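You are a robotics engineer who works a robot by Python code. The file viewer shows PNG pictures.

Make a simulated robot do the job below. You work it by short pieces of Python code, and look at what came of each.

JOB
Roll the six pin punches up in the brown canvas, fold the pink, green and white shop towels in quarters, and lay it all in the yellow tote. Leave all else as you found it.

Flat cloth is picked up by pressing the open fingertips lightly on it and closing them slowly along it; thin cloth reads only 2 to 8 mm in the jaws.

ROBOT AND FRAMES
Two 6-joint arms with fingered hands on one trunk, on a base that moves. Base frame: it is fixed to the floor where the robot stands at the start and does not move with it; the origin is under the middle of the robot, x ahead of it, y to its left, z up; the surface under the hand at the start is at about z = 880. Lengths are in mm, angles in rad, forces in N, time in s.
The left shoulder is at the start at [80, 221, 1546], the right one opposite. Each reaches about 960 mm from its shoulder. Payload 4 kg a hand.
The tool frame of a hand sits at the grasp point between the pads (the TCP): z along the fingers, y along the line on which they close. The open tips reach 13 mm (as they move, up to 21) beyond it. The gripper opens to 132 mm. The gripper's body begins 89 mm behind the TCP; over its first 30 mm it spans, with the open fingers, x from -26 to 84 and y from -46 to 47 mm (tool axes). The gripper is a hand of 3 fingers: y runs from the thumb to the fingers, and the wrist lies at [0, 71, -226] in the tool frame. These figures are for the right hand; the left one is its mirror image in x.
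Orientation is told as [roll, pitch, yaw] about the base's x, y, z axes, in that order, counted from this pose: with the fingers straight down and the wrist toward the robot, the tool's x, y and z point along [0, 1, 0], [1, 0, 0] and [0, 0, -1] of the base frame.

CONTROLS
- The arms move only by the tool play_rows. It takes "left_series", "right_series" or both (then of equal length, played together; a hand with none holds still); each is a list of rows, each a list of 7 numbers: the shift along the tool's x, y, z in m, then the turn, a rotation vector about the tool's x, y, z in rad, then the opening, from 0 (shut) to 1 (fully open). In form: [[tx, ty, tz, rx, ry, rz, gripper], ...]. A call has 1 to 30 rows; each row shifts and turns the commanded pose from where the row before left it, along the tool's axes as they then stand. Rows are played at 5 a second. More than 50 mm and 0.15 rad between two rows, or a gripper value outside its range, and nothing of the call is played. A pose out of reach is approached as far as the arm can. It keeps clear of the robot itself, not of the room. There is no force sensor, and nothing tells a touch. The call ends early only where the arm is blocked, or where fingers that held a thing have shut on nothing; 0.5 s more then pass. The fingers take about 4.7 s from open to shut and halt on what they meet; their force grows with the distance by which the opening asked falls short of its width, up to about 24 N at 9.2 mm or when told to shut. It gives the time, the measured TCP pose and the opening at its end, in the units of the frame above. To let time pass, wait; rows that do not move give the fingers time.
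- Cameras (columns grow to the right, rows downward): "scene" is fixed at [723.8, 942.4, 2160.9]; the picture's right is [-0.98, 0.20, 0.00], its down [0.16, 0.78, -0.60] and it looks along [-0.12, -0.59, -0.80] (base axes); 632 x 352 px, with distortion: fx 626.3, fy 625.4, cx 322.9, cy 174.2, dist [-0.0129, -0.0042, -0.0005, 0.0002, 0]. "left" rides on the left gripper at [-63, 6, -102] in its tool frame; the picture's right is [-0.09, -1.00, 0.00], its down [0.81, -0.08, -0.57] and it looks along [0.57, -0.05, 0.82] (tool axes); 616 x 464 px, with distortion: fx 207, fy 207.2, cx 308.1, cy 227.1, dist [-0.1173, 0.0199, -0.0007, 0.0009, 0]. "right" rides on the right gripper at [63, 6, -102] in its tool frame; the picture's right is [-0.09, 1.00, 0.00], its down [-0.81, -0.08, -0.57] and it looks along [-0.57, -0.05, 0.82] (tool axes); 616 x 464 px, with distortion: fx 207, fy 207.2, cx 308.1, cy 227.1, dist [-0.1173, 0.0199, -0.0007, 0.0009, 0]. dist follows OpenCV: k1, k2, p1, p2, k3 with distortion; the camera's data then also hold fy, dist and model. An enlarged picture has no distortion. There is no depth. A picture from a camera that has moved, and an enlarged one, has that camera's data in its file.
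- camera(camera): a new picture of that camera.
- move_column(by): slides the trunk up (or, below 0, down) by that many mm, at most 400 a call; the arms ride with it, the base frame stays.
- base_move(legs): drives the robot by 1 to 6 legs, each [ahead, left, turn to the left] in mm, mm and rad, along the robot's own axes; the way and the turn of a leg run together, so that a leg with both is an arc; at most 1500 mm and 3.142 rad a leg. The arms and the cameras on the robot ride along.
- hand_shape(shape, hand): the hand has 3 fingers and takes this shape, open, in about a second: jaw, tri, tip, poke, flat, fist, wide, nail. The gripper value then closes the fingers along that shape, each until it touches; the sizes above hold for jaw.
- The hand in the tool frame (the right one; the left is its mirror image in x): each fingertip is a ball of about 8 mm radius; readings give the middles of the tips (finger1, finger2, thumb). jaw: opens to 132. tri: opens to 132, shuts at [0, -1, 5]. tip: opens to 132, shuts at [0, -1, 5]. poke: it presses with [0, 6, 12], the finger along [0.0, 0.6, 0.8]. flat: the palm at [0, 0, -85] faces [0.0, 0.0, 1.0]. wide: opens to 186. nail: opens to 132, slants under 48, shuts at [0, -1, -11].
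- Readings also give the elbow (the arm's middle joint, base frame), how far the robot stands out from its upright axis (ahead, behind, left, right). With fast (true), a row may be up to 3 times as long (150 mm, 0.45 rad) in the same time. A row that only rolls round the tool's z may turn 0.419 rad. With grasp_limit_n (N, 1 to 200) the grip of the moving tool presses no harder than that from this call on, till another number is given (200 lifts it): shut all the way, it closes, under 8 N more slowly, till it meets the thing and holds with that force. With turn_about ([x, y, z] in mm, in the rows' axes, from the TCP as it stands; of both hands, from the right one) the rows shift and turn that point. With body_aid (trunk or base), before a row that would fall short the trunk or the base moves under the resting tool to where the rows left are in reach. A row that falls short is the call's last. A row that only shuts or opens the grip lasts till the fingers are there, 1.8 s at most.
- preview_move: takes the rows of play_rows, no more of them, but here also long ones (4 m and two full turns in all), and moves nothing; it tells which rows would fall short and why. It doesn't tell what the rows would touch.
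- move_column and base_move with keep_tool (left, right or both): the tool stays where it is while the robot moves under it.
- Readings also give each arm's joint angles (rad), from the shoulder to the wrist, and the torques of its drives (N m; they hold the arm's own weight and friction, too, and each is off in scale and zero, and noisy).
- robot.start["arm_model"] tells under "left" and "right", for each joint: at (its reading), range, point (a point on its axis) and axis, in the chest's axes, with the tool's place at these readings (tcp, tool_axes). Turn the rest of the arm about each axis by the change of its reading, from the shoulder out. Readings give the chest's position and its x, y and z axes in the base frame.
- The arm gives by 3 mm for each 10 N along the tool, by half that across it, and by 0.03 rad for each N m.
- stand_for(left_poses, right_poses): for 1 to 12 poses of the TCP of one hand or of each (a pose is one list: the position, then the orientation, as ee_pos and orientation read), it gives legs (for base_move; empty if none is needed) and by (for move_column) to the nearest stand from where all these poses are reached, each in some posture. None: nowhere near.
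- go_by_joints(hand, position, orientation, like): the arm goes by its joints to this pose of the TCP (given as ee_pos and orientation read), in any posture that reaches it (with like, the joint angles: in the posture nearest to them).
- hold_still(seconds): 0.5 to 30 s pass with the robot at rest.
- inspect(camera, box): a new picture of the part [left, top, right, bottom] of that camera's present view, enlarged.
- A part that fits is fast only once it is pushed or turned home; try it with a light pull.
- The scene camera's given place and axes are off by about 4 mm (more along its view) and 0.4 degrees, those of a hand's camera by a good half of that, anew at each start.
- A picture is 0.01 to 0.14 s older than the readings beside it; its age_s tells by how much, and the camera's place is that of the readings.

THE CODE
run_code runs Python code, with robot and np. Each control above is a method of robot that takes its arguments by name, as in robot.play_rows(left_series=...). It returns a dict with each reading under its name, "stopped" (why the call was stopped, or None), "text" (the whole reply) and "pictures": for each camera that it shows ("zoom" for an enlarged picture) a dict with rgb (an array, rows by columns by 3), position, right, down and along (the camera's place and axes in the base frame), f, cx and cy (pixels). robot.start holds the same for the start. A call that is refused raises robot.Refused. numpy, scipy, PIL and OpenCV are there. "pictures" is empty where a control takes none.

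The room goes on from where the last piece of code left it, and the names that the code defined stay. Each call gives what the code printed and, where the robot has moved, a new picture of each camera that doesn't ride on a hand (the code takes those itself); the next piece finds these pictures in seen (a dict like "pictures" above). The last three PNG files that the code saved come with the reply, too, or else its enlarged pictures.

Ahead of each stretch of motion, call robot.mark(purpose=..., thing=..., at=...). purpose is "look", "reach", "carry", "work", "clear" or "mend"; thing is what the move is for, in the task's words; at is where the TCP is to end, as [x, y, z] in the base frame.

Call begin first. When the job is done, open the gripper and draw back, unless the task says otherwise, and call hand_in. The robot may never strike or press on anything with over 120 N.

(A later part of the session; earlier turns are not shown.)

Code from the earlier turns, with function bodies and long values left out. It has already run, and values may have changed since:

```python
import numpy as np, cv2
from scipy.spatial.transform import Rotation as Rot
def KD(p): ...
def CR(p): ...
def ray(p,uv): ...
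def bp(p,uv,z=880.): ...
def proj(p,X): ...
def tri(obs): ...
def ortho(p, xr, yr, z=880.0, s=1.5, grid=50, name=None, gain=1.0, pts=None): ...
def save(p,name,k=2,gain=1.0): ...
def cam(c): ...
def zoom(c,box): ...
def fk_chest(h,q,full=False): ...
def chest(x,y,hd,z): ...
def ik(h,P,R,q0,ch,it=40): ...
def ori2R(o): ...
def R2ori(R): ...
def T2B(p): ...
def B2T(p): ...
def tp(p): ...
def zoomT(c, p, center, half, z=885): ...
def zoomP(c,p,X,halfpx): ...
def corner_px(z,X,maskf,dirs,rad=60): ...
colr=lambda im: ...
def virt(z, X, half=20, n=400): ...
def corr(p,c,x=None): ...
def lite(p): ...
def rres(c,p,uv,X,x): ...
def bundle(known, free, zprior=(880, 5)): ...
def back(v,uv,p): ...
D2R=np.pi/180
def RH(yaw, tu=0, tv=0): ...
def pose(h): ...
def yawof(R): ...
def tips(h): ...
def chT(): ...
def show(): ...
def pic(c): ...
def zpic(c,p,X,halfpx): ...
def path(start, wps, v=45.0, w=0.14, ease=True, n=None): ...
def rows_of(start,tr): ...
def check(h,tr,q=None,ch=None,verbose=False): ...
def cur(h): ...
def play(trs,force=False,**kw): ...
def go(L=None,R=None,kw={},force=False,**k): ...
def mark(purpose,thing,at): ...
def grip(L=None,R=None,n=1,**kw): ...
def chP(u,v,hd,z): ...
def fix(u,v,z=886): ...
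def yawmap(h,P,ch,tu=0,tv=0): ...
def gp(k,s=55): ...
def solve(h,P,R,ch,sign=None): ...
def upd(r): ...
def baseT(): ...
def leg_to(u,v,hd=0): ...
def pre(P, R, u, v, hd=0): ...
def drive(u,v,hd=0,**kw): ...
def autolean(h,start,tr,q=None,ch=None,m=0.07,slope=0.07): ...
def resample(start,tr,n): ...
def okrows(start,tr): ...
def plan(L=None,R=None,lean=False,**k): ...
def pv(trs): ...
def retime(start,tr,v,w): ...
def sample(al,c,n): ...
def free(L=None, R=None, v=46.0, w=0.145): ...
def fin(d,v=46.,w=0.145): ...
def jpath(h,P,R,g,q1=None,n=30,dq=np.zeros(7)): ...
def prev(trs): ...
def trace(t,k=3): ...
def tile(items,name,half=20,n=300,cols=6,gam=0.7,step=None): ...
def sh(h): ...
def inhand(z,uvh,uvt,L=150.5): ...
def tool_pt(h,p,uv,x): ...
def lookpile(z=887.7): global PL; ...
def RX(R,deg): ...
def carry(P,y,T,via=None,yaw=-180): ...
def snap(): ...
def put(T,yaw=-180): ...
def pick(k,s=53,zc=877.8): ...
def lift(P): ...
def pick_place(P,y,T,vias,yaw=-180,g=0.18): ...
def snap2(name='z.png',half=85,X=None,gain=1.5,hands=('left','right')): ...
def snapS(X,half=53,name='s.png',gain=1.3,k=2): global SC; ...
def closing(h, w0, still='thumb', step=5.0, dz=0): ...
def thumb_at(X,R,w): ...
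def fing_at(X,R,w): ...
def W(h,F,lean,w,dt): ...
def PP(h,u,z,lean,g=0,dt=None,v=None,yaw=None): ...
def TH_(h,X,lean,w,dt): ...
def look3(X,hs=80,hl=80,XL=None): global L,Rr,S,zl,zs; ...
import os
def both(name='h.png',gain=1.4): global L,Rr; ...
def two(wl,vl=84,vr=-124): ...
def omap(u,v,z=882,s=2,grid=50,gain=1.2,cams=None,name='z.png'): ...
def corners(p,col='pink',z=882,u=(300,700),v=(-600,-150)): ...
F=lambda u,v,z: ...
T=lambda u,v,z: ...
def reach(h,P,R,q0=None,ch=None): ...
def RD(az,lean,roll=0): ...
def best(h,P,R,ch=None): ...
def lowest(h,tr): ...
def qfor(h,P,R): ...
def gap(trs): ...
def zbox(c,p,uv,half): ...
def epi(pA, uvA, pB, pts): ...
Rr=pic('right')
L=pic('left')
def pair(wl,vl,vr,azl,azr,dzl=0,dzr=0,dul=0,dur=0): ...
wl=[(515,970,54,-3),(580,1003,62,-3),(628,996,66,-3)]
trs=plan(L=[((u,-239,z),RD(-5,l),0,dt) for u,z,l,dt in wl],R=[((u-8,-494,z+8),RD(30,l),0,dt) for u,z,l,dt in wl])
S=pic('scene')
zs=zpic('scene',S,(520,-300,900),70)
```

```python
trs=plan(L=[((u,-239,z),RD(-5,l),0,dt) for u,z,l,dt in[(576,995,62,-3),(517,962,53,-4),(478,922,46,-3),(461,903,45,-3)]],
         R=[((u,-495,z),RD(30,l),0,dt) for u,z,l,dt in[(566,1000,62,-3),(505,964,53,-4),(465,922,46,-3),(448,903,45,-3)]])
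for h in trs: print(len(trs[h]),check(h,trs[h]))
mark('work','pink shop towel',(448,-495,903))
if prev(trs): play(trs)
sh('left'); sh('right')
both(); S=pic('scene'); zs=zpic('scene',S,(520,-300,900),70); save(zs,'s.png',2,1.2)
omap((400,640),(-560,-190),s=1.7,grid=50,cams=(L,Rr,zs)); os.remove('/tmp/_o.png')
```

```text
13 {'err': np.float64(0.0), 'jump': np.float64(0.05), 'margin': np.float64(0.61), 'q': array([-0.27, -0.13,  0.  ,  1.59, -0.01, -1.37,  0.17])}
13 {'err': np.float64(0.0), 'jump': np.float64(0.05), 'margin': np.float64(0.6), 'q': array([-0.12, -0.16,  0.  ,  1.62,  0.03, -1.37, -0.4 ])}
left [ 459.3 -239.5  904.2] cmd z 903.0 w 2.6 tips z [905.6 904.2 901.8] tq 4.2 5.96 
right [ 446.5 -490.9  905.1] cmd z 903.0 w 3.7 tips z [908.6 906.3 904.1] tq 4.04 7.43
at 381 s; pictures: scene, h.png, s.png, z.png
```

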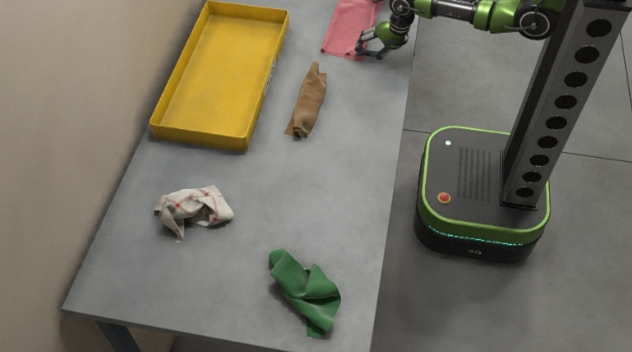

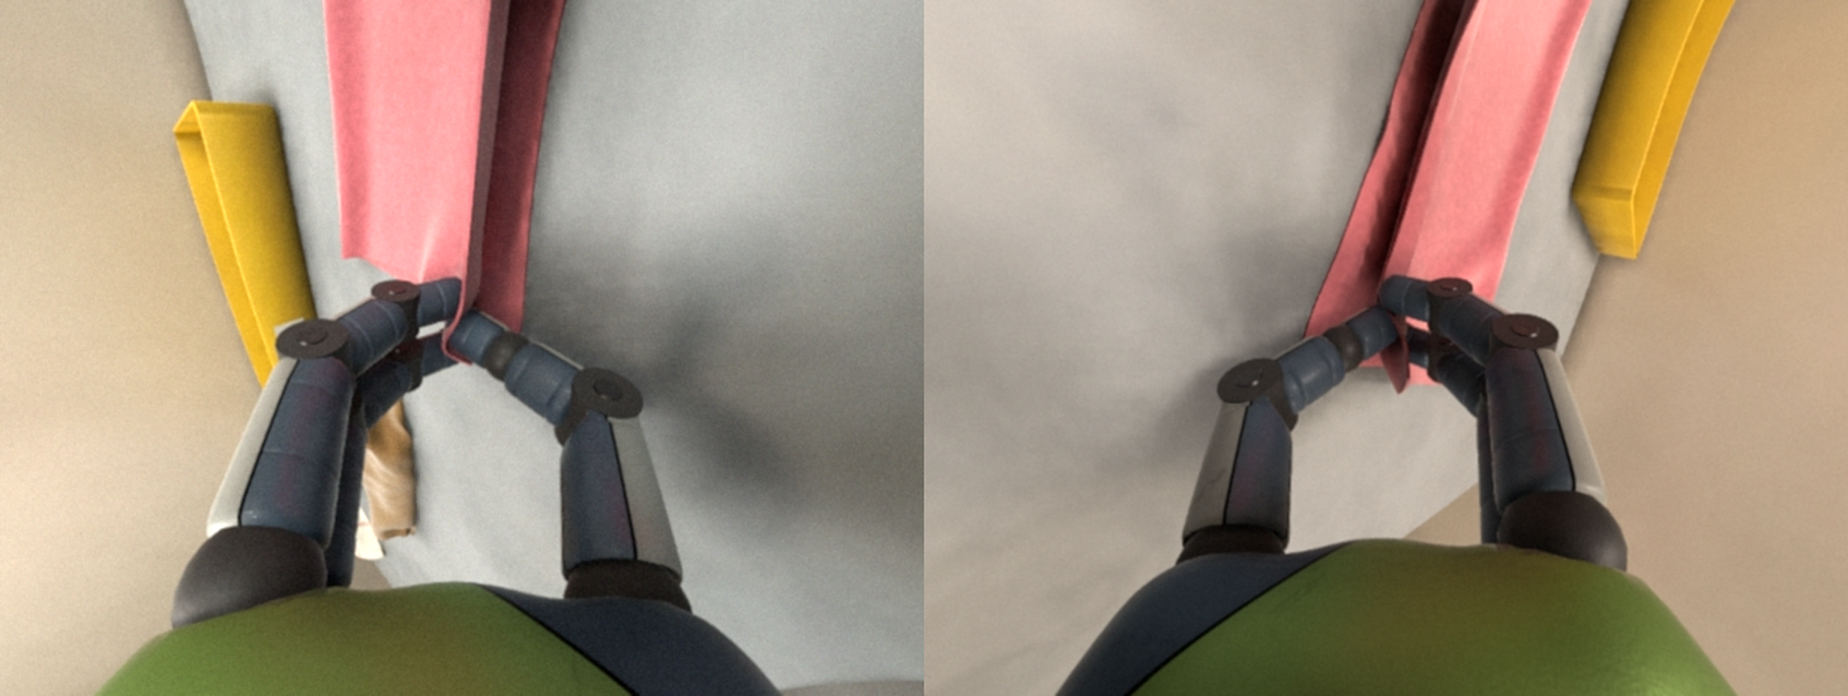

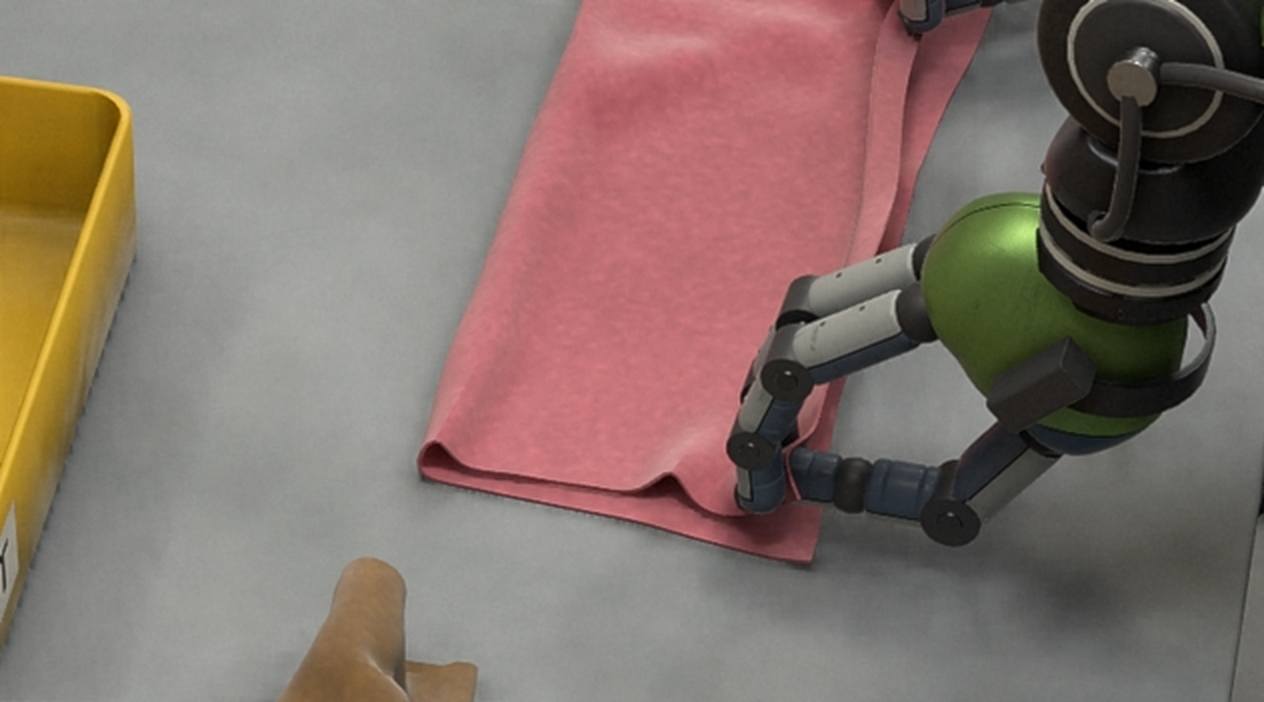

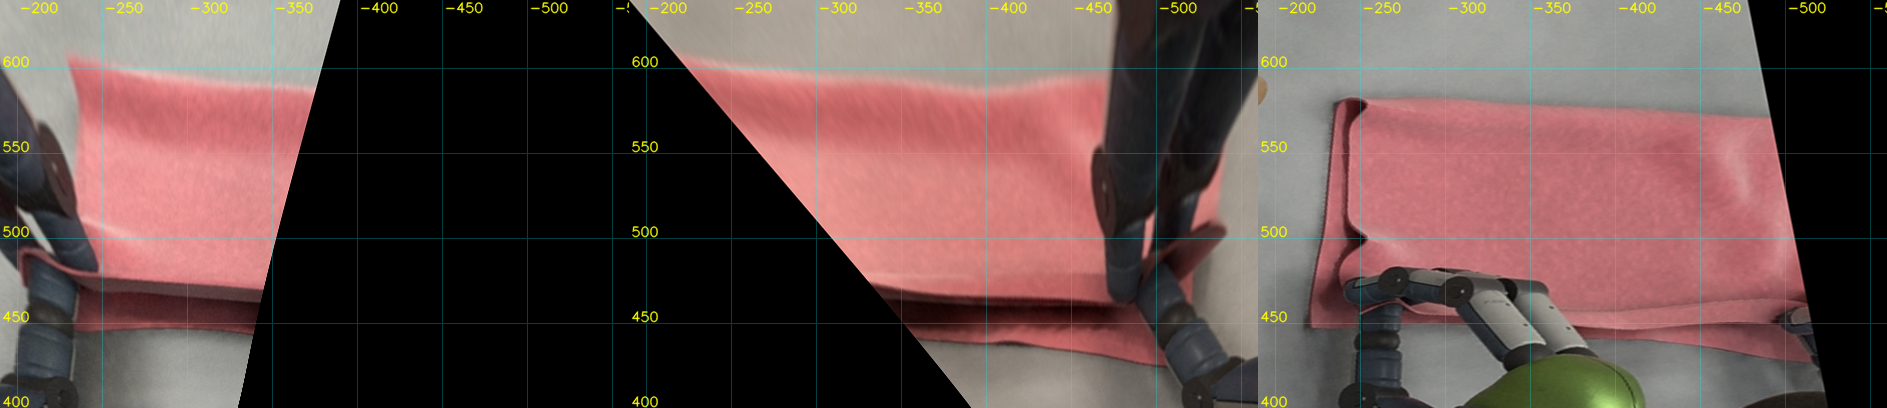

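```python
def release(h,w=22,back=36,up=40,az=None,rows=(4,3,3),lean2=None):
    P,R,g=cur(h); d=R[:,2].copy(); d[2]=0; d/=np.linalg.norm(d)
    P1=P+R[:,1]*(w/2-2); P2=P1-d*back+[0,0,2]; P3=P2-d*8+[0,0,up]
    return [(P1,R,w/132,-rows[0]),(P2,R,(w+12)/132,-rows[1]),(P3,R if lean2 is None else lean2,(w+28)/132,-rows[2])]
mark('clear','pink shop towel',(410,-510,955))
trs=plan(L=[((458,-235,903),None,0,-1)]+release('left')[0:0],R=[(None,None,0,-1)]); play(trs)
trs=plan(L=release('left',up=50),R=release('right',up=50))
for h in trs: print(len(trs[h]),check(h,trs[h]))
if prev(trs): play(trs)
sh('left'); sh('right')
both(); S=pic('scene'); zs=zpic('scene',S,(520,-300,900),70); save(zs,'s.png',2,1.2)
omap((400,640),(-560,-190),s=1.7,grid=50,cams=(L,Rr,zs)); os.remove('/tmp/_o.png')
```

```text
10 {'err': np.float64(0.0), 'jump': np.float64(0.08), 'margin': np.float64(0.48), 'q': array([-0.28, -0.26,  0.  ,  1.87, -0.01, -1.53,  0.18])}
10 {'err': np.float64(0.0), 'jump': np.float64(0.08), 'margin': np.float64(0.47), 'q': array([-0.06, -0.27,  0.  ,  1.88,  0.04, -1.53, -0.45])}
left [ 419.  -231.5  962.8] cmd z 961.4 w 49.4 tips z [982.9 983.2 935.8] tq 3.67 6.88 
right [ 414.  -511.7  962.5] cmd z 961.4 w 48.2 tips z [982.1 981.3 935.5] tq 1.83 7.6
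at 384 s; pictures: scene, h.png, s.png, z.png
```

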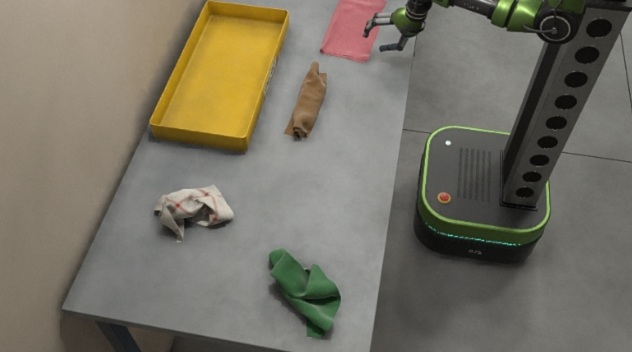

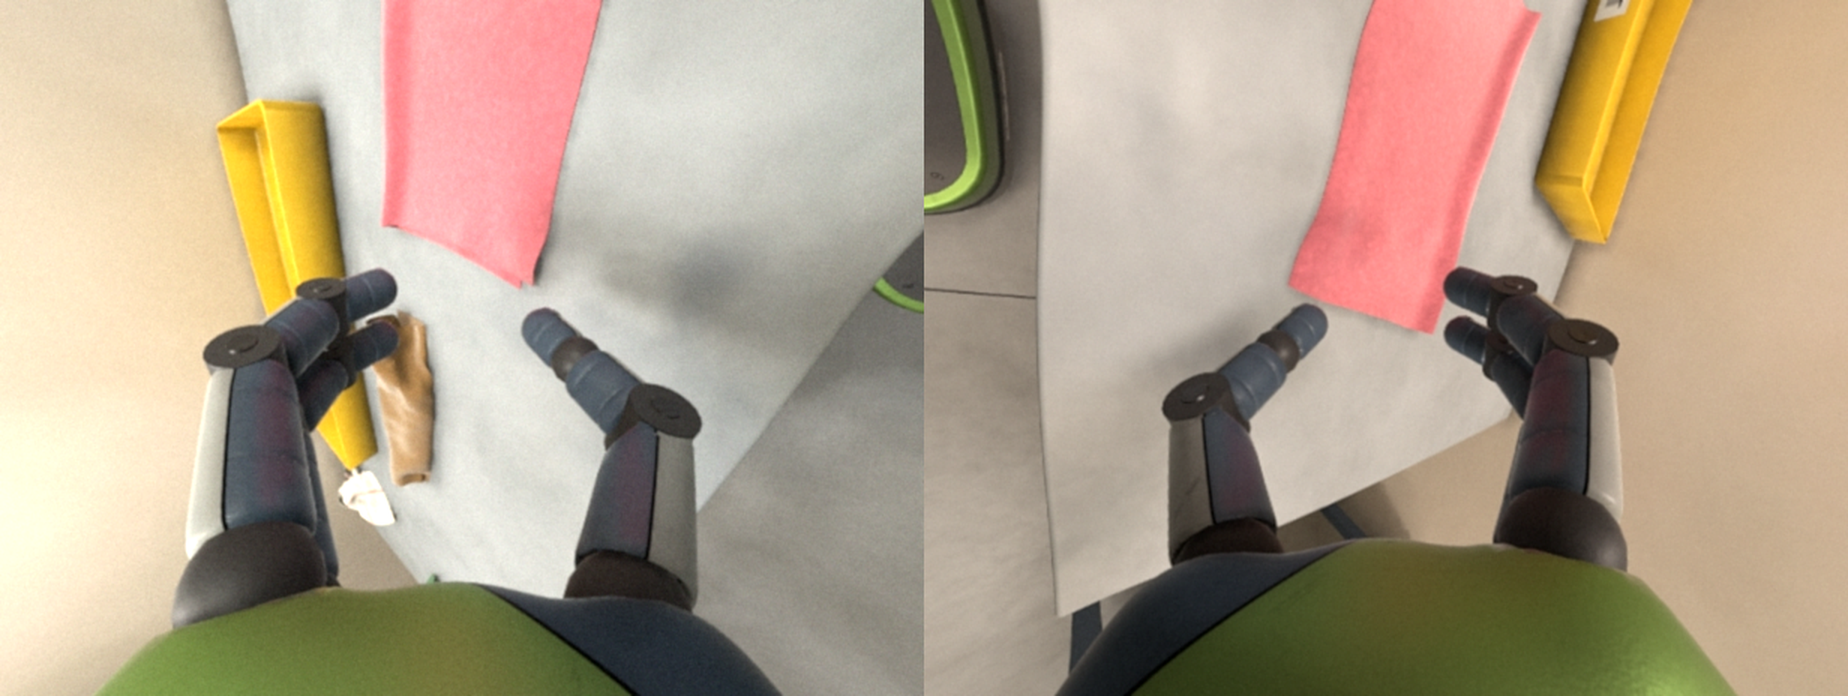

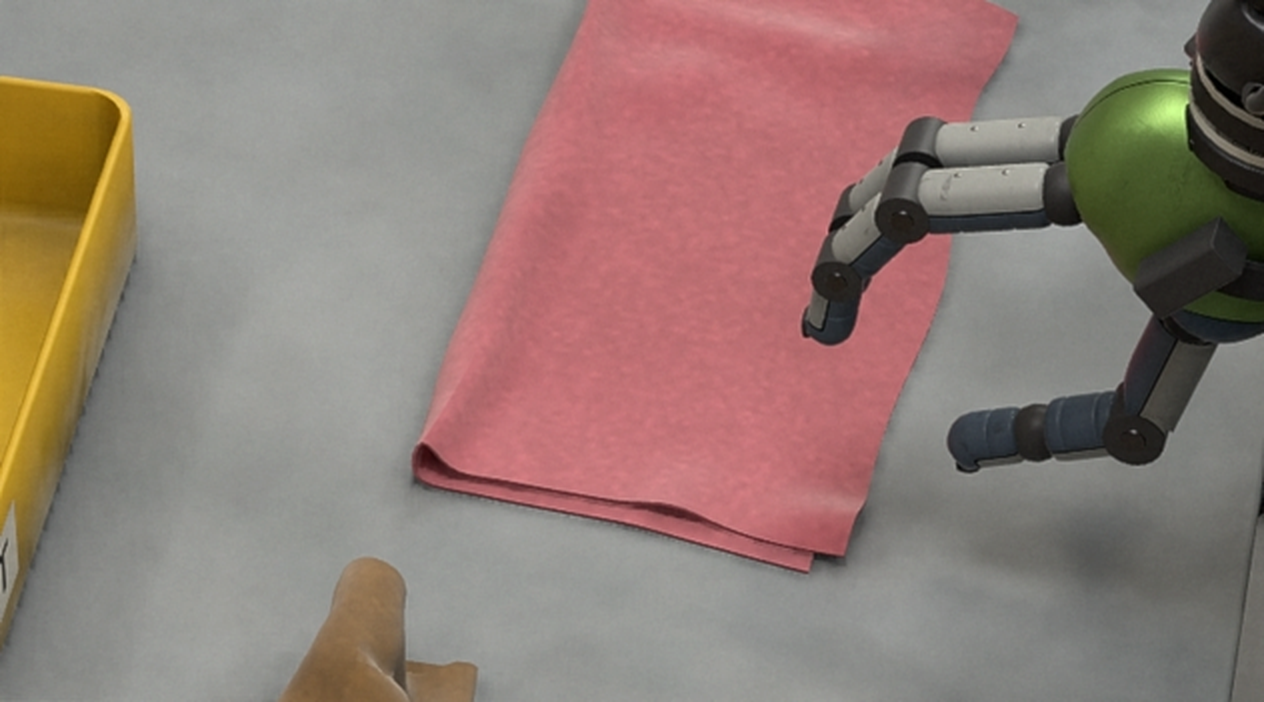

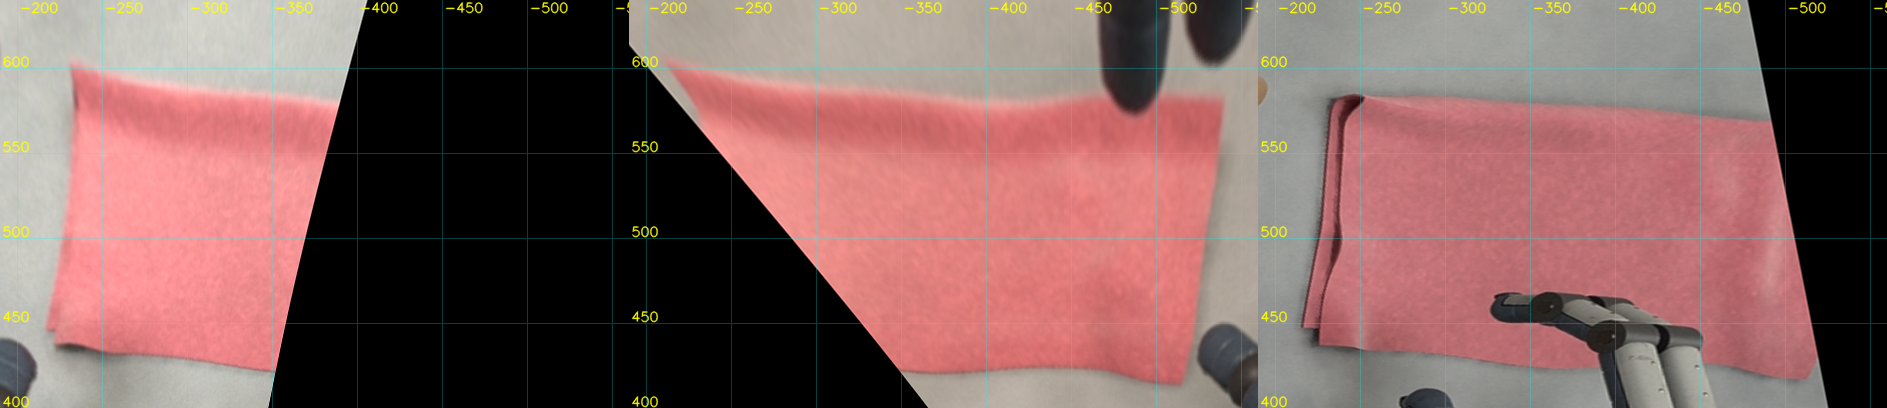

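```python
import types
show()
S=pic('scene')
save(S,'s.png',k=2,gain=1.2)
try:
    omap((280,720),(-620,150),cams=['scene'],s=1.5)
except Exception as e:
    print('err',e)
both()
import dis
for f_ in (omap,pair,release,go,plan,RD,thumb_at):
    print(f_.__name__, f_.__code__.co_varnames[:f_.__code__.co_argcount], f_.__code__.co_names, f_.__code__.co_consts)
```

```text
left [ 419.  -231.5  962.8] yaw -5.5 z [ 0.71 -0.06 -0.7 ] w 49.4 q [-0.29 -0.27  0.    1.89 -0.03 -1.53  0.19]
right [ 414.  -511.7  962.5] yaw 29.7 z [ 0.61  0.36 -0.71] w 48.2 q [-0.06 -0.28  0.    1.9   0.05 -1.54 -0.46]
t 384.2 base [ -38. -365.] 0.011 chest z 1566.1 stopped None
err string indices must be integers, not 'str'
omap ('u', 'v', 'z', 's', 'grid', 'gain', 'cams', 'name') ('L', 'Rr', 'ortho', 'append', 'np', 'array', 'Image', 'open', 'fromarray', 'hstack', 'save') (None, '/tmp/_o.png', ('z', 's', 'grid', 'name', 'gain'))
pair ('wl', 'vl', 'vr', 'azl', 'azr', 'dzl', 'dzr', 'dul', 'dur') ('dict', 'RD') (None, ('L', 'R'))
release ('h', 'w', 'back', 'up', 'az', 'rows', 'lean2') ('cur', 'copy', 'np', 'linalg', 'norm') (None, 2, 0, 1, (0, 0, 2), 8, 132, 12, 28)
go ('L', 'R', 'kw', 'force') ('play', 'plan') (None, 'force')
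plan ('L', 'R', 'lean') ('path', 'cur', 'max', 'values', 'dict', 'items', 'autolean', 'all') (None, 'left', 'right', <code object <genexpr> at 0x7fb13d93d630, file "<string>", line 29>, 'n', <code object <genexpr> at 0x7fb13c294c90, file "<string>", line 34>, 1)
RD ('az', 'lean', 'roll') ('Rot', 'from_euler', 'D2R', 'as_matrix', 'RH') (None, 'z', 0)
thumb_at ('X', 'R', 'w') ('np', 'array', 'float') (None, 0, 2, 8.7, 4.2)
at 384 s; pictures: s.png, h.png
```

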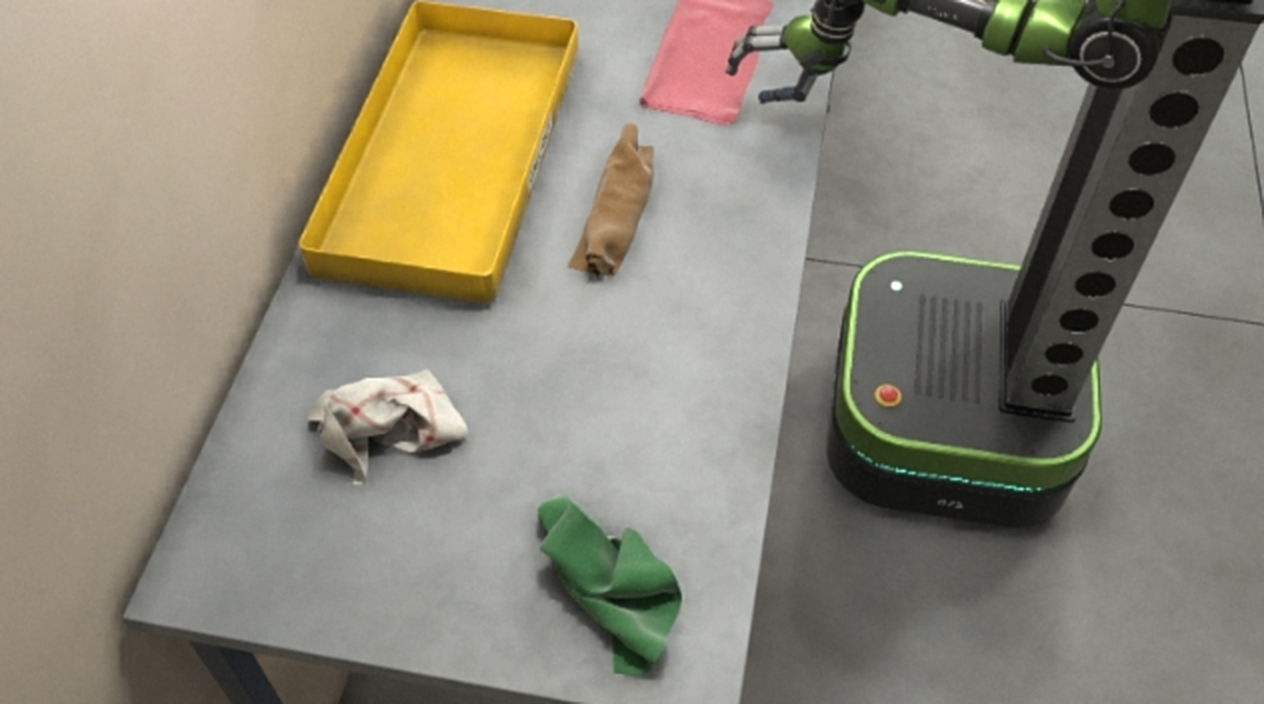

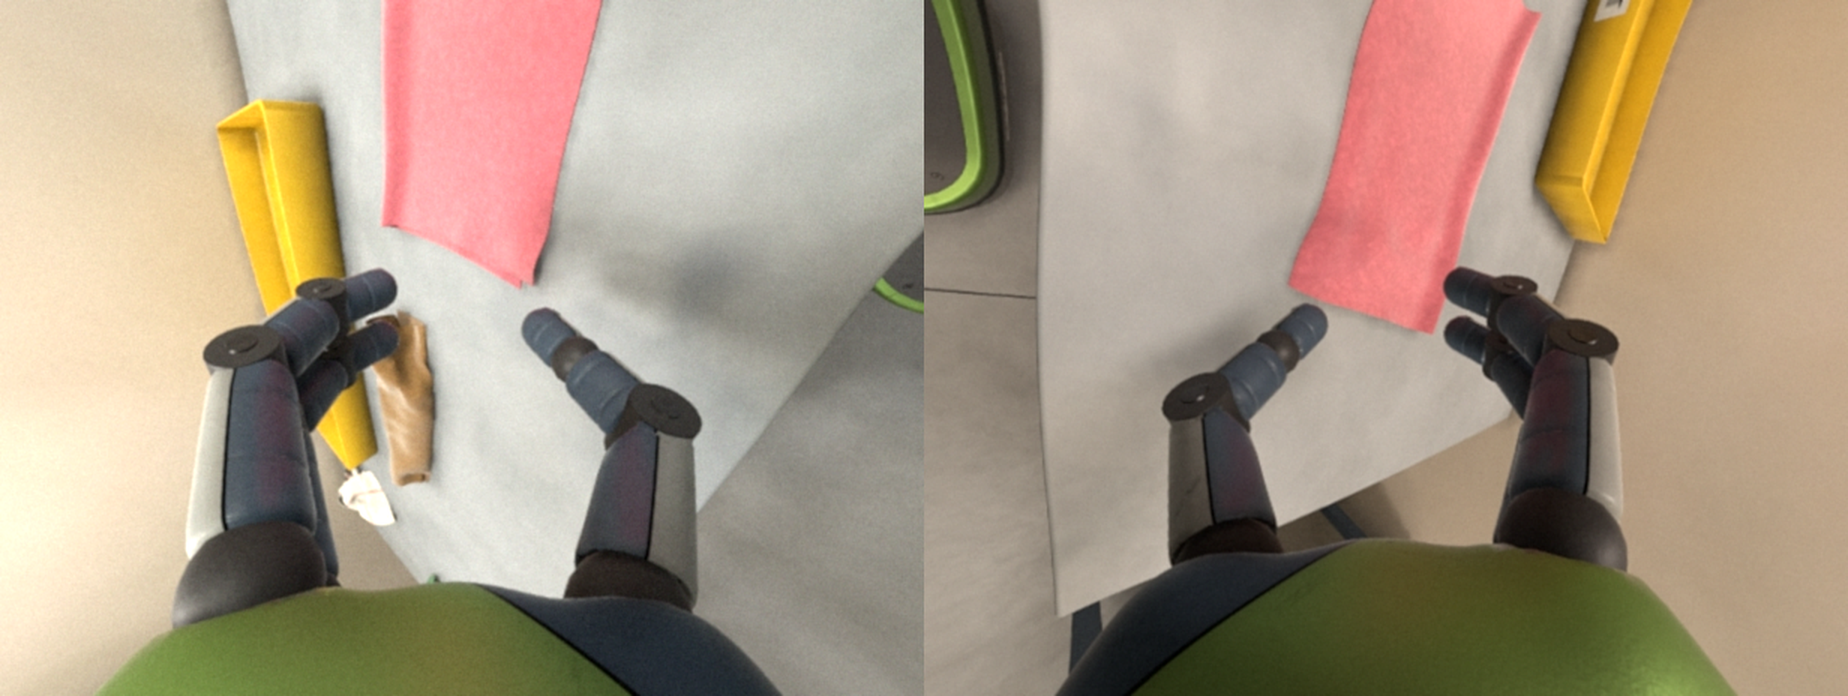

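```python
def dd(f_):
    print('==',f_.__name__)
    out=[]
    for i in dis.get_instructions(f_):
        if i.opname in('RESUME','PUSH_NULL','PRECALL','CACHE','COPY_FREE_VARS','MAKE_CELL'): continue
        a=i.argrepr
        if isinstance(i.argval,types.CodeType):
            a='<'+' '.join((j.argrepr or j.opname) for j in dis.get_instructions(i.argval) if j.opname not in('RESUME','PUSH_NULL','PRECALL','COPY_FREE_VARS'))+'>'
        out.append(a if a else i.opname+(str(i.arg) if i.arg is not None else ''))
    print(' '.join(out))
for f_ in (pair,release,thumb_at,fing_at,closing,RD,path,play,check,best): dd(f_)
omap((280,720),(-620,150),cams=[L,Rr],s=1.2)
```

```text
TUPLE3 RD + NULL azl, l CALL2 g, dt BUILD_TUPLE4 LIST_APPEND2 to L1 END_FOR POP_TOP SWAP6 dt g l z u wl GET_ITER u z l g dt SWAP6 BUILD_LIST0 SWAP2 GET_ITER to L4 UNPACK_SEQUENCE5 u, z l, g dt, u dur + vr, z dzr + BUILD_TUPLE3 RD + NULL azr, l CALL2 g, dt BUILD_TUPLE4 LIST_APPEND2 to L3 END_FOR POP_TOP SWAP6 dt g l z u ('L', 'R') CALL_KW2 RETURN_VALUE SWAP2 POP_TOP SWAP6 dt g l z u RERAISE0 SWAP2 POP_TOP SWAP6 dt g l z u RERAISE0
== release
cur + NULL h CALL1 UNPACK_SEQUENCE3 P, R g, R None None BUILD_SLICE2 2 BUILD_TUPLE2 BINARY_SUBSCR copy + NULL|self CALL0 d 0 d 2 STORE_SUBSCR d np linalg norm + NULL|self d CALL1 /= d P, R None None BUILD_SLICE2 1 BUILD_TUPLE2 BINARY_SUBSCR w 2 / 2 - * + P1, P1 d, back * - BUILD_LIST0 (0, 0, 2) LIST_EXTEND1 + P2, P2 d 8 * - 0 0 up BUILD_LIST3 + P3 P1, R w 132 / rows 0 BINARY_SUBSCR UNARY_NEGATIVE BUILD_TUPLE4 P2, R w 12 + 132 / rows 1 BINARY_SUBSCR UNARY_NEGATIVE BUILD_TUPLE4 P3, lean2 to L1 R to L2 lean2 w 28 + 132 / rows 2 BINARY_SUBSCR UNARY_NEGATIVE BUILD_TUPLE4 BUILD_LIST3 RETURN_VALUE
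== thumb_at
np array + NULL|self X float CALL2 R 0 w 2 / 8.7 + UNARY_NEGATIVE 4.2 BUILD_LIST3 @ - RETURN_VALUE
== fing_at
np array + NULL|self X float CALL2 R 0 w 2 / 8.3 + 5.0 BUILD_LIST3 @ - RETURN_VALUE
== closing
cur + NULL h CALL1 UNPACK_SEQUENCE3 P, R g list + NULL np arange + NULL|self w0, step - 11 step UNARY_NEGATIVE CALL3 CALL1 BUILD_LIST0 (0, 0, 0) LIST_EXTEND1 + ws BUILD_LIST0 out -1 1 0 ('thumb', 'fingers', None) BUILD_CONST_KEY_MAP3 still BINARY_SUBSCR sg w0 wv ws GET_ITER to L2 w max + NULL w, wv 5.6 - 0 CALL3 wv, R None None BUILD_SLICE2 1 BUILD_TUPLE2 BINARY_SUBSCR sg * w0, wv - * 2 / d 0 d 2 STORE_SUBSCR out append + NULL|self P, d + 0 0 dz, w0 wv - * w0 / BUILD_LIST3 + R, w 132.0 / BUILD_TUPLE3 CALL1 POP_TOP to L1 END_FOR POP_TOP out RETURN_VALUE
== RD
Rot from_euler + NULL|self 'z' az D2R * CALL2 as_matrix + NULL|self CALL0 RH + NULL 0 lean 0 CALL3 @ Rot from_euler + NULL|self 'z' roll D2R * CALL2 as_matrix + NULL|self CALL0 @ RETURN_VALUE
== path
np array + NULL|self start 0 BINARY_SUBSCR float CALL2 BUILD_LIST1 Ps start 1 BINARY_SUBSCR BUILD_LIST1 Rs, start 2 BINARY_SUBSCR BUILD_LIST1 gs 0.0 BUILD_LIST1 ts wps GET_ITER EXTENDED_ARG1 to L12 wp wp 0 BINARY_SUBSCR to L2 np array + NULL|self wp 0 BINARY_SUBSCR float CALL2 to L3 Ps -1 BINARY_SUBSCR P wp 1 BINARY_SUBSCR to L4 wp 1 BINARY_SUBSCR to L5 Rs -1 BINARY_SUBSCR R wp 2 BINARY_SUBSCR to L6 wp 2 BINARY_SUBSCR to L7 gs -1 BINARY_SUBSCR g len + NULL wp CALL1 3 bool(>) to L8 wp 3 BINARY_SUBSCR to L9 v sp np linalg norm + NULL|self Rot from_matrix + NULL|self Rs -1 BINARY_SUBSCR T R @ CALL1 as_rotvec + NULL|self CALL0 CALL1 a sp 0 bool(>) to L10 max + NULL np linalg norm + NULL|self P Ps -1 BINARY_SUBSCR - CALL1 sp / a, w / 0.5 CALL3 to L11 sp UNARY_NEGATIVE dt Ps append + NULL|self P CALL1 POP_TOP Rs append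 + NULL|self R CALL1 POP_TOP gs append + NULL|self g CALL1 POP_TOP ts append + NULL|self ts -1 BINARY_SUBSCR dt + CALL1 POP_TOP EXTENDED_ARG1 to L1 END_FOR POP_TOP np array + NULL|self ts CALL1 ts np array + NULL|self Ps CALL1 Ps len + NULL ts CALL1 2 bool(>) to L13 PchipInterpolator + NULL ts Ps CALL2 to L14 Ps ts BUILD_TUPLE2 <np array + NULL|self range + NULL 3 CALL GET_ITER i SWAP BUILD_LIST SWAP GET_ITER to L2 i np interp + NULL|self t ts Ps None None BUILD_SLICE i BUILD_TUPLE BINARY_SUBSCR CALL LIST_APPEND to L1 END_FOR POP_TOP SWAP i CALL T RETURN_VALUE SWAP POP_TOP SWAP i RERAISE> MAKE_FUNCTION closure fp Slerp + NULL ts Rot from_matrix + NULL|self np array + NULL|self Rs CALL1 CALL1 CALL2 sl n COPY1 TO_BOOL to L15 POP_TOP int + NULL np ceil + NULL|self ts -1 BINARY_SUBSCR 1e-06 - CALL1 CALL1 N NOP np linspace + NULL|self 0 ts -1 BINARY_SUBSCR N 1 + CALL3 t fp t CALL1 P, sl np clip + NULL|self t 0 ts -1 BINARY_SUBSCR CALL3 CALL1 as_matrix + NULL|self CALL0 R np interp + NULL|self t ts gs CALL3 g np linalg norm + NULL|self np diff + NULL|self P 0 ('axis',) CALL_KW2 1 ('axis',) CALL_KW2 max + NULL|self CALL0 dm max + NULL R BUILD_TUPLE1 <RETURN_GENERATOR POP_TOP .0 GET_ITER to L2 i np linalg norm + NULL|self Rot from_matrix + NULL|self R i BINARY_SUBSCR T R i 1 + BINARY_SUBSCR @ CALL as_rotvec + NULL|self CALL CALL YIELD_VALUE POP_TOP to L1 END_FOR POP_TOP None INTRINSIC_STOPITERATION_ERROR RERAISE> MAKE_FUNCTION closure range + NULL N CALL1 GET_ITER CALL0 CALL1 am dm 49.5 bool(<) to L17 am 0.149 bool(<) to L18 n TO_BOOL to L19 to L20 N 1 += N to L16 range + NULL 1 N 1 + CALL2 GET_ITER i SWAP2 BUILD_LIST0 SWAP2 GET_ITER to L22 i P i BINARY_SUBSCR R i BINARY_SUBSCR g i BINARY_SUBSCR BUILD_TUPLE3 LIST_APPEND2 to L21 END_FOR POP_TOP SWAP2 i RETURN_VALUE SWAP2 POP_TOP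 SWAP2 i RERAISE0
== play
trs items + NULL|self CALL0 GET_ITER to L4 UNPACK_SEQUENCE2 h, t check + NULL h, t CALL2 c c 'err' BINARY_SUBSCR 4 bool(>) to L2 c 'jump' BINARY_SUBSCR 0.7 bool(>) to L2 to L1 force TO_BOOL to L3 to L1 print + NULL h, c CALL2 POP_TOP check + NULL h, t True ('verbose',) CALL_KW3 POP_TOP RuntimeError + NULL 'path not feasible' CALL1 RAISE_VARARGS1 END_FOR POP_TOP trs items + NULL|self CALL0 GET_ITER h t SWAP3 BUILD_MAP0 SWAP2 GET_ITER to L6 UNPACK_SEQUENCE2 h, t h rows_of + NULL cur + NULL h CALL1 t CALL2 MAP_ADD2 to L5 END_FOR POP_TOP rows h t len + NULL next + NULL iter + NULL rows values + NULL|self CALL0 CALL1 CALL1 CALL1 n int + NULL np ceil + NULL|self n 30 / CALL1 CALL1 nb np linspace + NULL|self 0 n, nb 1 + CALL3 round + NULL|self CALL0 astype + NULL|self int CALL1 cuts zip + NULL cuts None -1 BINARY_SLICE cuts 1 None BINARY_SLICE CALL2 GET_ITER to L15 UNPACK_SEQUENCE2 a, b upd + NULL robot play_rows () BUILD_MAP0 rows items + NULL|self CALL0 GET_ITER h x SWAP3 BUILD_MAP0 SWAP2 GET_ITER to L9 UNPACK_SEQUENCE2 h, x h '_series' + x, a b BINARY_SLICE MAP_ADD2 to L8 END_FOR POP_TOP SWAP3 x h DICT_MERGE1 kw DICT_MERGE1 CALL_FUNCTION_EX1 CALL1 r trs items + NULL|self CALL0 GET_ITER to L11 UNPACK_SEQUENCE2 h, t float + NULL t, b 1 - BINARY_SUBSCR 2 BINARY_SUBSCR CALL1 GR h STORE_SUBSCR t, b 1 - BINARY_SUBSCR 0 BINARY_SUBSCR t, b 1 - BINARY_SUBSCR 1 BINARY_SUBSCR BUILD_TUPLE2 CMD h STORE_SUBSCR to L10 END_FOR POP_TOP r 'stopped' BINARY_SUBSCR TO_BOOL to L12 to L7 print + NULL 'STOPPED' r 'stopped' BINARY_SUBSCR CALL2 POP_TOP print + NULL r 'text' BINARY_SUBSCR None 600 BINARY_SLICE CALL1 POP_TOP trs GET_ITER to L14 h CMD pop + NULL|self h None CALL2 POP_TOP to L13 END_FOR POP_TOP r SWAP2 POP_TOP RETURN_VALUE END_FOR POP_TOP r RETURN_VALUE SWAP2 POP_TOP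 SWAP3 t h RERAISE0 SWAP2 POP_TOP SWAP3 x h RERAISE0
== check
np array + NULL|self q to L1 ST 'r' BINARY_SUBSCR h '_joint angles' + BINARY_SUBSCR to L2 q float CALL2 q, ch COPY1 TO_BOOL to L3 POP_TOP chT + NULL CALL0 ch np array + NULL|self AM h BINARY_SUBSCR 'range' BINARY_SUBSCR CALL1 rg 0 worst 0 jump 9 mg BUILD_LIST0 qs enumerate + NULL tr CALL1 GET_ITER to L6 UNPACK_SEQUENCE2 i UNPACK_SEQUENCE3 P, R g ik + NULL h, P R, q ch CALL5 UNPACK_SEQUENCE2 q2, e max + NULL worst, e CALL2 worst max + NULL jump np abs + NULL|self q2, q - CALL1 max + NULL|self CALL0 CALL2 jump, q2 q, qs append + NULL|self q CALL1 POP_TOP np minimum + NULL|self q, rg None None BUILD_SLICE2 0 BUILD_TUPLE2 BINARY_SUBSCR - rg None None BUILD_SLICE2 1 BUILD_TUPLE2 BINARY_SUBSCR q - CALL2 JI BINARY_SUBSCR min + NULL|self CALL0 m min + NULL mg m CALL2 mg verbose TO_BOOL to L5 to L4 print + NULL i np round + NULL|self P CALL1 round + NULL e 1 CALL2 q round + NULL|self 2 CALL1 CALL4 POP_TOP to L4 END_FOR POP_TOP dict + NULL round + NULL worst 1 CALL2 round + NULL jump 2 CALL2 round + NULL mg 2 CALL2 q round + NULL|self 2 CALL1 ('err', 'jump', 'margin', 'q') CALL_KW4 RETURN_VALUE
== best
Q0 GET_ITER q SWAP2 BUILD_LIST0 SWAP2 GET_ITER to L2 q reach + NULL h, P R, q ch CALL5 LIST_APPEND2 to L1 END_FOR POP_TOP out q out sort + NULL|self <o 1 BINARY_SUBSCR 1 > o 0 BINARY_SUBSCR 5 BINARY_SUBSCR 0 > o 2 BINARY_SUBSCR UNARY_NEGATIVE BUILD_TUPLE RETURN_VALUE> MAKE_FUNCTION ('key',) CALL_KW1 POP_TOP out 0 BINARY_SUBSCR RETURN_VALUE SWAP2 POP_TOP SWAP2 q RERAISE0
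at 384 s; pictures: _o.png, z.png
```

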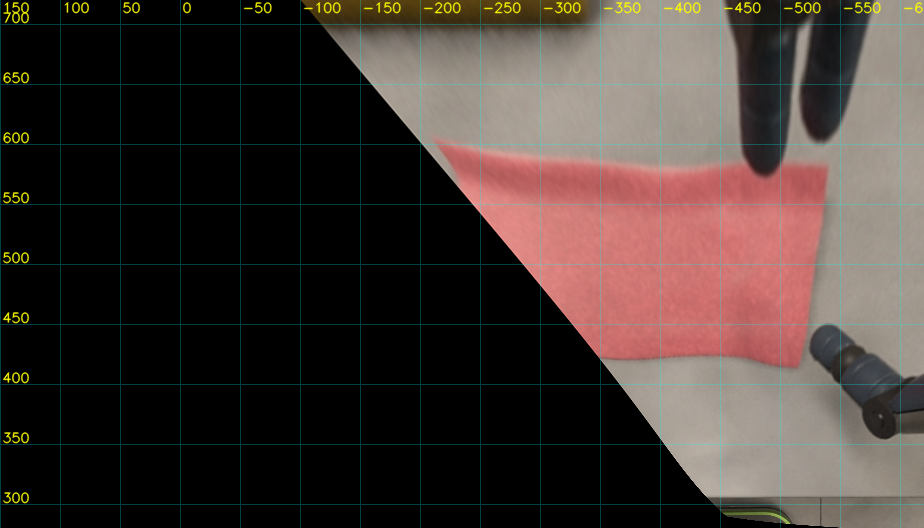

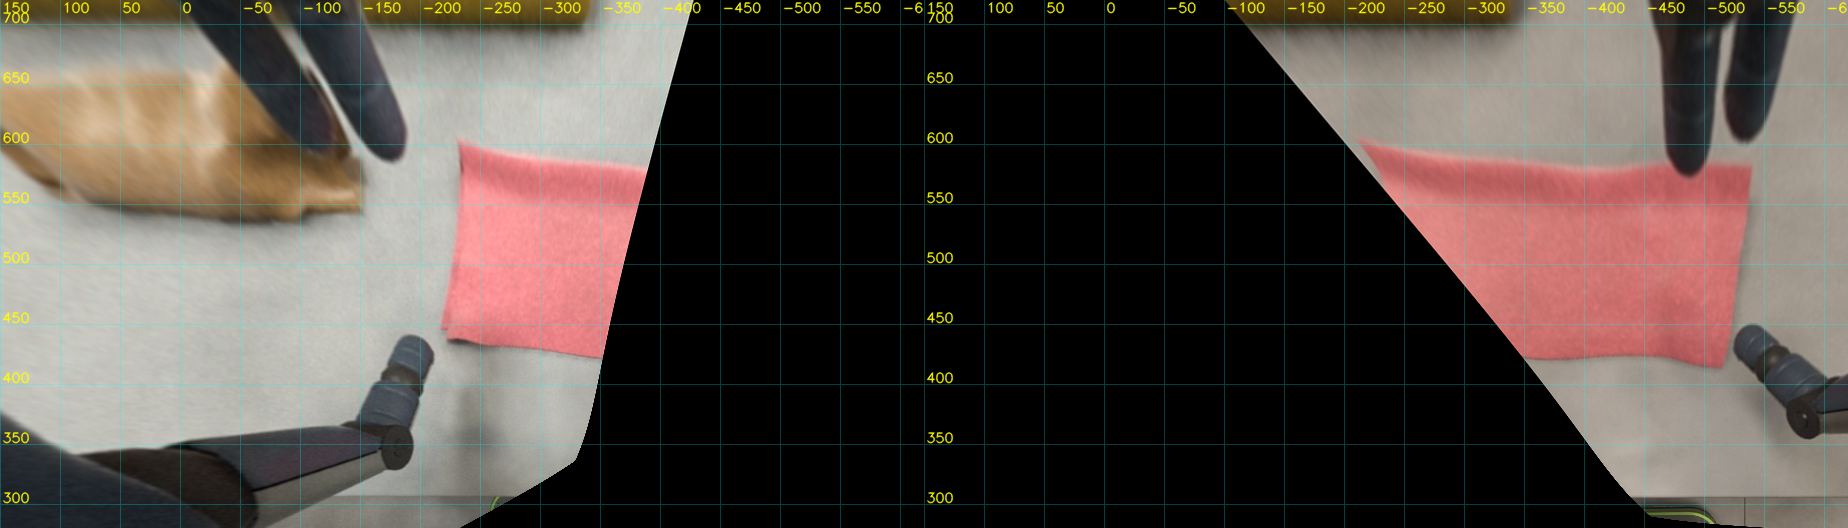

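```python
from scipy.optimize import minimize_scalar
def simdrag(C,th,contact,pathpts,a=303,b=152):
    # C centre (u,v); th = direction (deg, from u toward v) of the axis from finger end to far end
    gx,gy=np.meshgrid(np.linspace(-a/2,a/2,21),np.linspace(-b/2,b/2,11)); G=np.c_[gx.ravel(),gy.ravel()]
    t=np.radians(th); Rm=lambda t:np.array([[np.cos(t),-np.sin(t)],[np.sin(t),np.cos(t)]])
    p=np.array(contact,float); loc=Rm(t).T@(p-np.array(C)); out=[]
    for q in pathpts:
        q=np.array(q,float); n=max(1,int(np.linalg.norm(q-p)/3)); d=(q-p)/n
        for i in range(n):
            r=(G-loc)@Rm(t).T; pr=np.c_[-r[:,1],r[:,0]]
            w=minimize_scalar(lambda w:np.linalg.norm(d+w*pr,axis=1).sum(),bounds=(-.1,.1),method='bounded',options=dict(xatol=1e-7)).x
            t+=w; p=p+d
        cs=(np.array([[-a/2,-b/2],[-a/2,b/2],[a/2,b/2],[a/2,-b/2]])-loc)@Rm(t).T+p
        out.append((q,np.degrees(t),cs)); print(q,round(np.degrees(t),1),cs.round().tolist())
    return out
o=simdrag((503,-375),85.6,(495,-477),[(460,-482),(420,-474),(385,-450),(362,-415),(352,-370),(348,-330),(343,-300),(335,-288),(326,-286)])
vc=-290
for bu in (-120,-38,40):
  ch=chP(bu,-365,0,1566)
  for az in (25,35):
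    for h,s in (('left',1),('right',-1)):
        R0=RD(-s*az,70); res=[]
        b=best(h,np.array([295,vc+s*58,882.]),R0,ch); q=b[0]; res.append((round(b[1],1),round(b[2],2)))
        for th,u,z in ((10,330,980),(30,430,1030),(45,520,985),(55,570,920),(65,572,910),(75,572,910),(85,572,910)):
            R=Rot.from_euler('y',th*D2R).as_matrix()@R0
            b=reach(h,np.array([u,vc+s*58,z*1.]),R,q,ch); q=b[0]; res.append((round(b[1],1),round(b[2],2)))
        print(bu,az,h,res)
```

```text
[ 460. -482.] 76.0 [[522.0, -548.0], [374.0, -511.0], [448.0, -217.0], [595.0, -254.0]]
[ 420. -474.] 64.7 [[468.0, -551.0], [330.0, -486.0], [460.0, -212.0], [597.0, -277.0]]
[ 385. -450.] 53.0 [[416.0, -535.0], [295.0, -444.0], [477.0, -202.0], [599.0, -293.0]]
[ 362. -415.] 41.6 [[376.0, -505.0], [275.0, -391.0], [502.0, -190.0], [602.0, -304.0]]
[ 352. -370.] 29.2 [[346.0, -460.0], [272.0, -328.0], [537.0, -180.0], [611.0, -313.0]]
[ 348. -330.] 18.3 [[325.0, -418.0], [278.0, -273.0], [565.0, -178.0], [613.0, -323.0]]
[ 343. -300.] 9.9 [[308.0, -383.0], [282.0, -234.0], [580.0, -182.0], [606.0, -332.0]]
[ 335. -288.] 6.0 [[294.0, -369.0], [278.0, -218.0], [579.0, -186.0], [595.0, -337.0]]
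[ 326. -286.] 5.1 [[284.0, -366.0], [270.0, -215.0], [572.0, -188.0], [586.0, -339.0]]
-120 25 left [(np.float64(0.0), np.float64(0.71)), (np.float64(0.0), np.float64(0.64)), (np.float64(0.0), np.float64(0.16)), (np.float64(0.0), np.float64(0.15)), (np.float64(47.0), np.float64(0.33)), (np.float64(94.0), np.float64(0.15)), (np.float64(132.9), np.float64(0.0)), (np.float64(179.6), np.float64(0.0))]
-120 25 right [(np.float64(220.0), np.float64(0.11)), (np.float64(32.5), np.float64(0.0)), (np.float64(0.0), np.float64(0.87)), (np.float64(0.0), np.float64(1.05)), (np.float64(0.0), np.float64(0.53)), (np.float64(0.0), np.float64(0.6)), (np.float64(0.0), np.float64(0.66)), (np.float64(0.0), np.float64(0.6))]
-120 35 left [(np.float64(480.4), np.float64(0.0)), (np.float64(371.6), np.float64(0.0)), (np.float64(332.6), np.float64(0.0)), (np.float64(358.6), np.float64(0.0)), (np.float64(392.4), np.float64(0.0)), (np.float64(377.9), np.float64(0.0)), (np.float64(358.0), np.float64(0.0)), (np.float64(340.3), np.float64(0.0))]
-120 35 right [(np.float64(513.4), np.float64(0.0)), (np.float64(645.7), np.float64(0.0)), (np.float64(518.5), np.float64(0.0)), (np.float64(478.8), np.float64(0.0)), (np.float64(536.9), np.float64(0.0)), (np.float64(523.3), np.float64(0.0)), (np.float64(513.7), np.float64(0.0)), (np.float64(513.8), np.float64(0.0))]
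-38 25 left [(np.float64(192.9), np.float64(0.0)), (np.float64(481.3), np.float64(0.0)), (np.float64(304.4), np.float64(0.0)), (np.float64(370.3), np.float64(0.03)), (np.float64(437.8), np.float64(0.03)), (np.float64(497.1), np.float64(0.03)), (np.float64(549.9), np.float64(0.03)), (np.float64(595.0), np.float64(0.03))]
-38 25 right [(np.float64(0.0), np.float64(0.7)), (np.float64(0.0), np.float64(0.25)), (np.float64(101.8), np.float64(0.0)), (np.float64(26.5), np.float64(0.0)), (np.float64(94.0), np.float64(0.0)), (np.float64(145.4), np.float64(0.0)), (np.float64(195.5), np.float64(0.0)), (np.float64(246.5), np.float64(0.0))]
-38 35 left [(np.float64(9.2), np.float64(0.2)), (np.float64(0.0), np.float64(0.66)), (np.float64(0.0), np.float64(0.73)), (np.float64(0.0), np.float64(0.89)), (np.float64(0.0), np.float64(0.88)), (np.float64(0.0), np.float64(0.74)), (np.float64(0.0), np.float64(0.58)), (np.float64(0.0), np.float64(0.44))]
-38 35 right [(np.float64(358.0), np.float64(0.14)), (np.float64(250.8), np.float64(0.12)), (np.float64(124.2), np.float64(0.11)), (np.float64(123.5), np.float64(0.15)), (np.float64(165.9), np.float64(0.2)), (np.float64(103.2), np.float64(0.26)), (np.float64(52.7), np.float64(0.43)), (np.float64(26.5), np.float64(0.43))]
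40 25 left [(np.float64(752.2), np.float64(0.0)), (np.float64(612.7), np.float64(0.0)), (np.float64(444.0), np.float64(0.0)), (np.float64(431.2), np.float64(0.0)), (np.float64(477.7), np.float64(0.0)), (np.float64(458.6), np.float64(0.0)), (np.float64(422.6), np.float64(0.0)), (np.float64(384.9), np.float64(0.0))]
40 25 right [(np.float64(82.8), np.float64(0.02)), (np.float64(226.2), np.float64(0.0)), (np.float64(418.4), np.float64(0.0)), (np.float64(486.2), np.float64(0.0)), (np.float64(518.7), np.float64(0.0)), (np.float64(551.8), np.float64(0.0)), (np.float64(570.3), np.float64(0.0)), (np.float64(566.2), np.float64(0.0))]
40 35 left [(np.float64(0.0), np.float64(0.21)), (np.float64(147.0), np.float64(0.0)), (np.float64(429.4), np.float64(0.0)), (np.float64(69.9), np.float64(0.0)), (np.float64(161.7), np.float64(0.0)), (np.float64(218.5), np.float64(0.0)), (np.float64(267.5), np.float64(0.0)), (np.float64(316.4), np.float64(0.0))]
40 35 right [(np.float64(0.0), np.float64(0.13)), (np.float64(0.0), np.float64(0.38)), (np.float64(0.0), np.float64(0.54)), (np.float64(0.0), np.float64(0.4)), (np.float64(0.0), np.float64(0.44)), (np.float64(0.0), np.float64(0.35)), (np.float64(0.0), np.float64(0.28)), (np.float64(6.3), np.float64(0.01))]
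at 384 s; pictures: none, as the robot has not moved
```

```python
def gnames(code):
    s=set(i.argval for i in dis.get_instructions(code) if i.opname=='LOAD_GLOBAL')
    for c in code.co_consts:
        if isinstance(c,types.CodeType): s|=gnames(c)
    return s
import builtins
use={}
for n,f_ in list(globals().items()):
    if isinstance(f_,types.FunctionType) and f_.__code__.co_filename=='<string>':
        for g_ in gnames(f_.__code__):
            if g_ in globals() and not isinstance(globals()[g_],(types.FunctionType,types.ModuleType,type)): use.setdefault(g_,[]).append(n)
for k_,v_ in use.items(): print(k_,v_)
dd(RH); dd(ori2R); dd(R2ori); dd(pose)
```

```text
robot ['cam', 'zoom', 'chest', 'play', 'mark', 'pv', 'prev']
AM ['fk_chest', 'ik', 'check', 'autolean']
JI ['ik', 'check']
R0 ['ori2R', 'R2ori', 'RH']
ST ['tips', 'pose', 'chT', 'show', 'check', 'autolean', 'jpath']
CAL ['corr', 'bundle']
D2R ['RH']
RT ['pose', 'chT']
TH ['show']
GR ['cur', 'play']
CMD ['cur', 'play']
== RH
Rot from_rotvec + NULL|self np array + NULL|self tv, tu UNARY_NEGATIVE 0 BUILD_LIST3 CALL1 D2R * CALL1 as_matrix + NULL|self CALL0 lean lean Rot from_euler + NULL|self 'z' yaw D2R * CALL2 as_matrix + NULL|self CALL0 @ R0 @ RETURN_VALUE
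== ori2R
Rot from_euler + NULL|self 'xyz' o CALL2 as_matrix + NULL|self CALL0 R0 @ RETURN_VALUE
== R2ori
Rot from_matrix + NULL|self R R0 T @ CALL1 as_euler + NULL|self 'xyz' CALL1 RETURN_VALUE
== pose
ST 'r' BINARY_SUBSCR r B2T + NULL r, h '_ee_pos' + BINARY_SUBSCR CALL1 RT T ori2R + NULL r, h '_orientation' + BINARY_SUBSCR CALL1 @ BUILD_TUPLE2 RETURN_VALUE
at 384 s; pictures: none, as the robot has not moved
```

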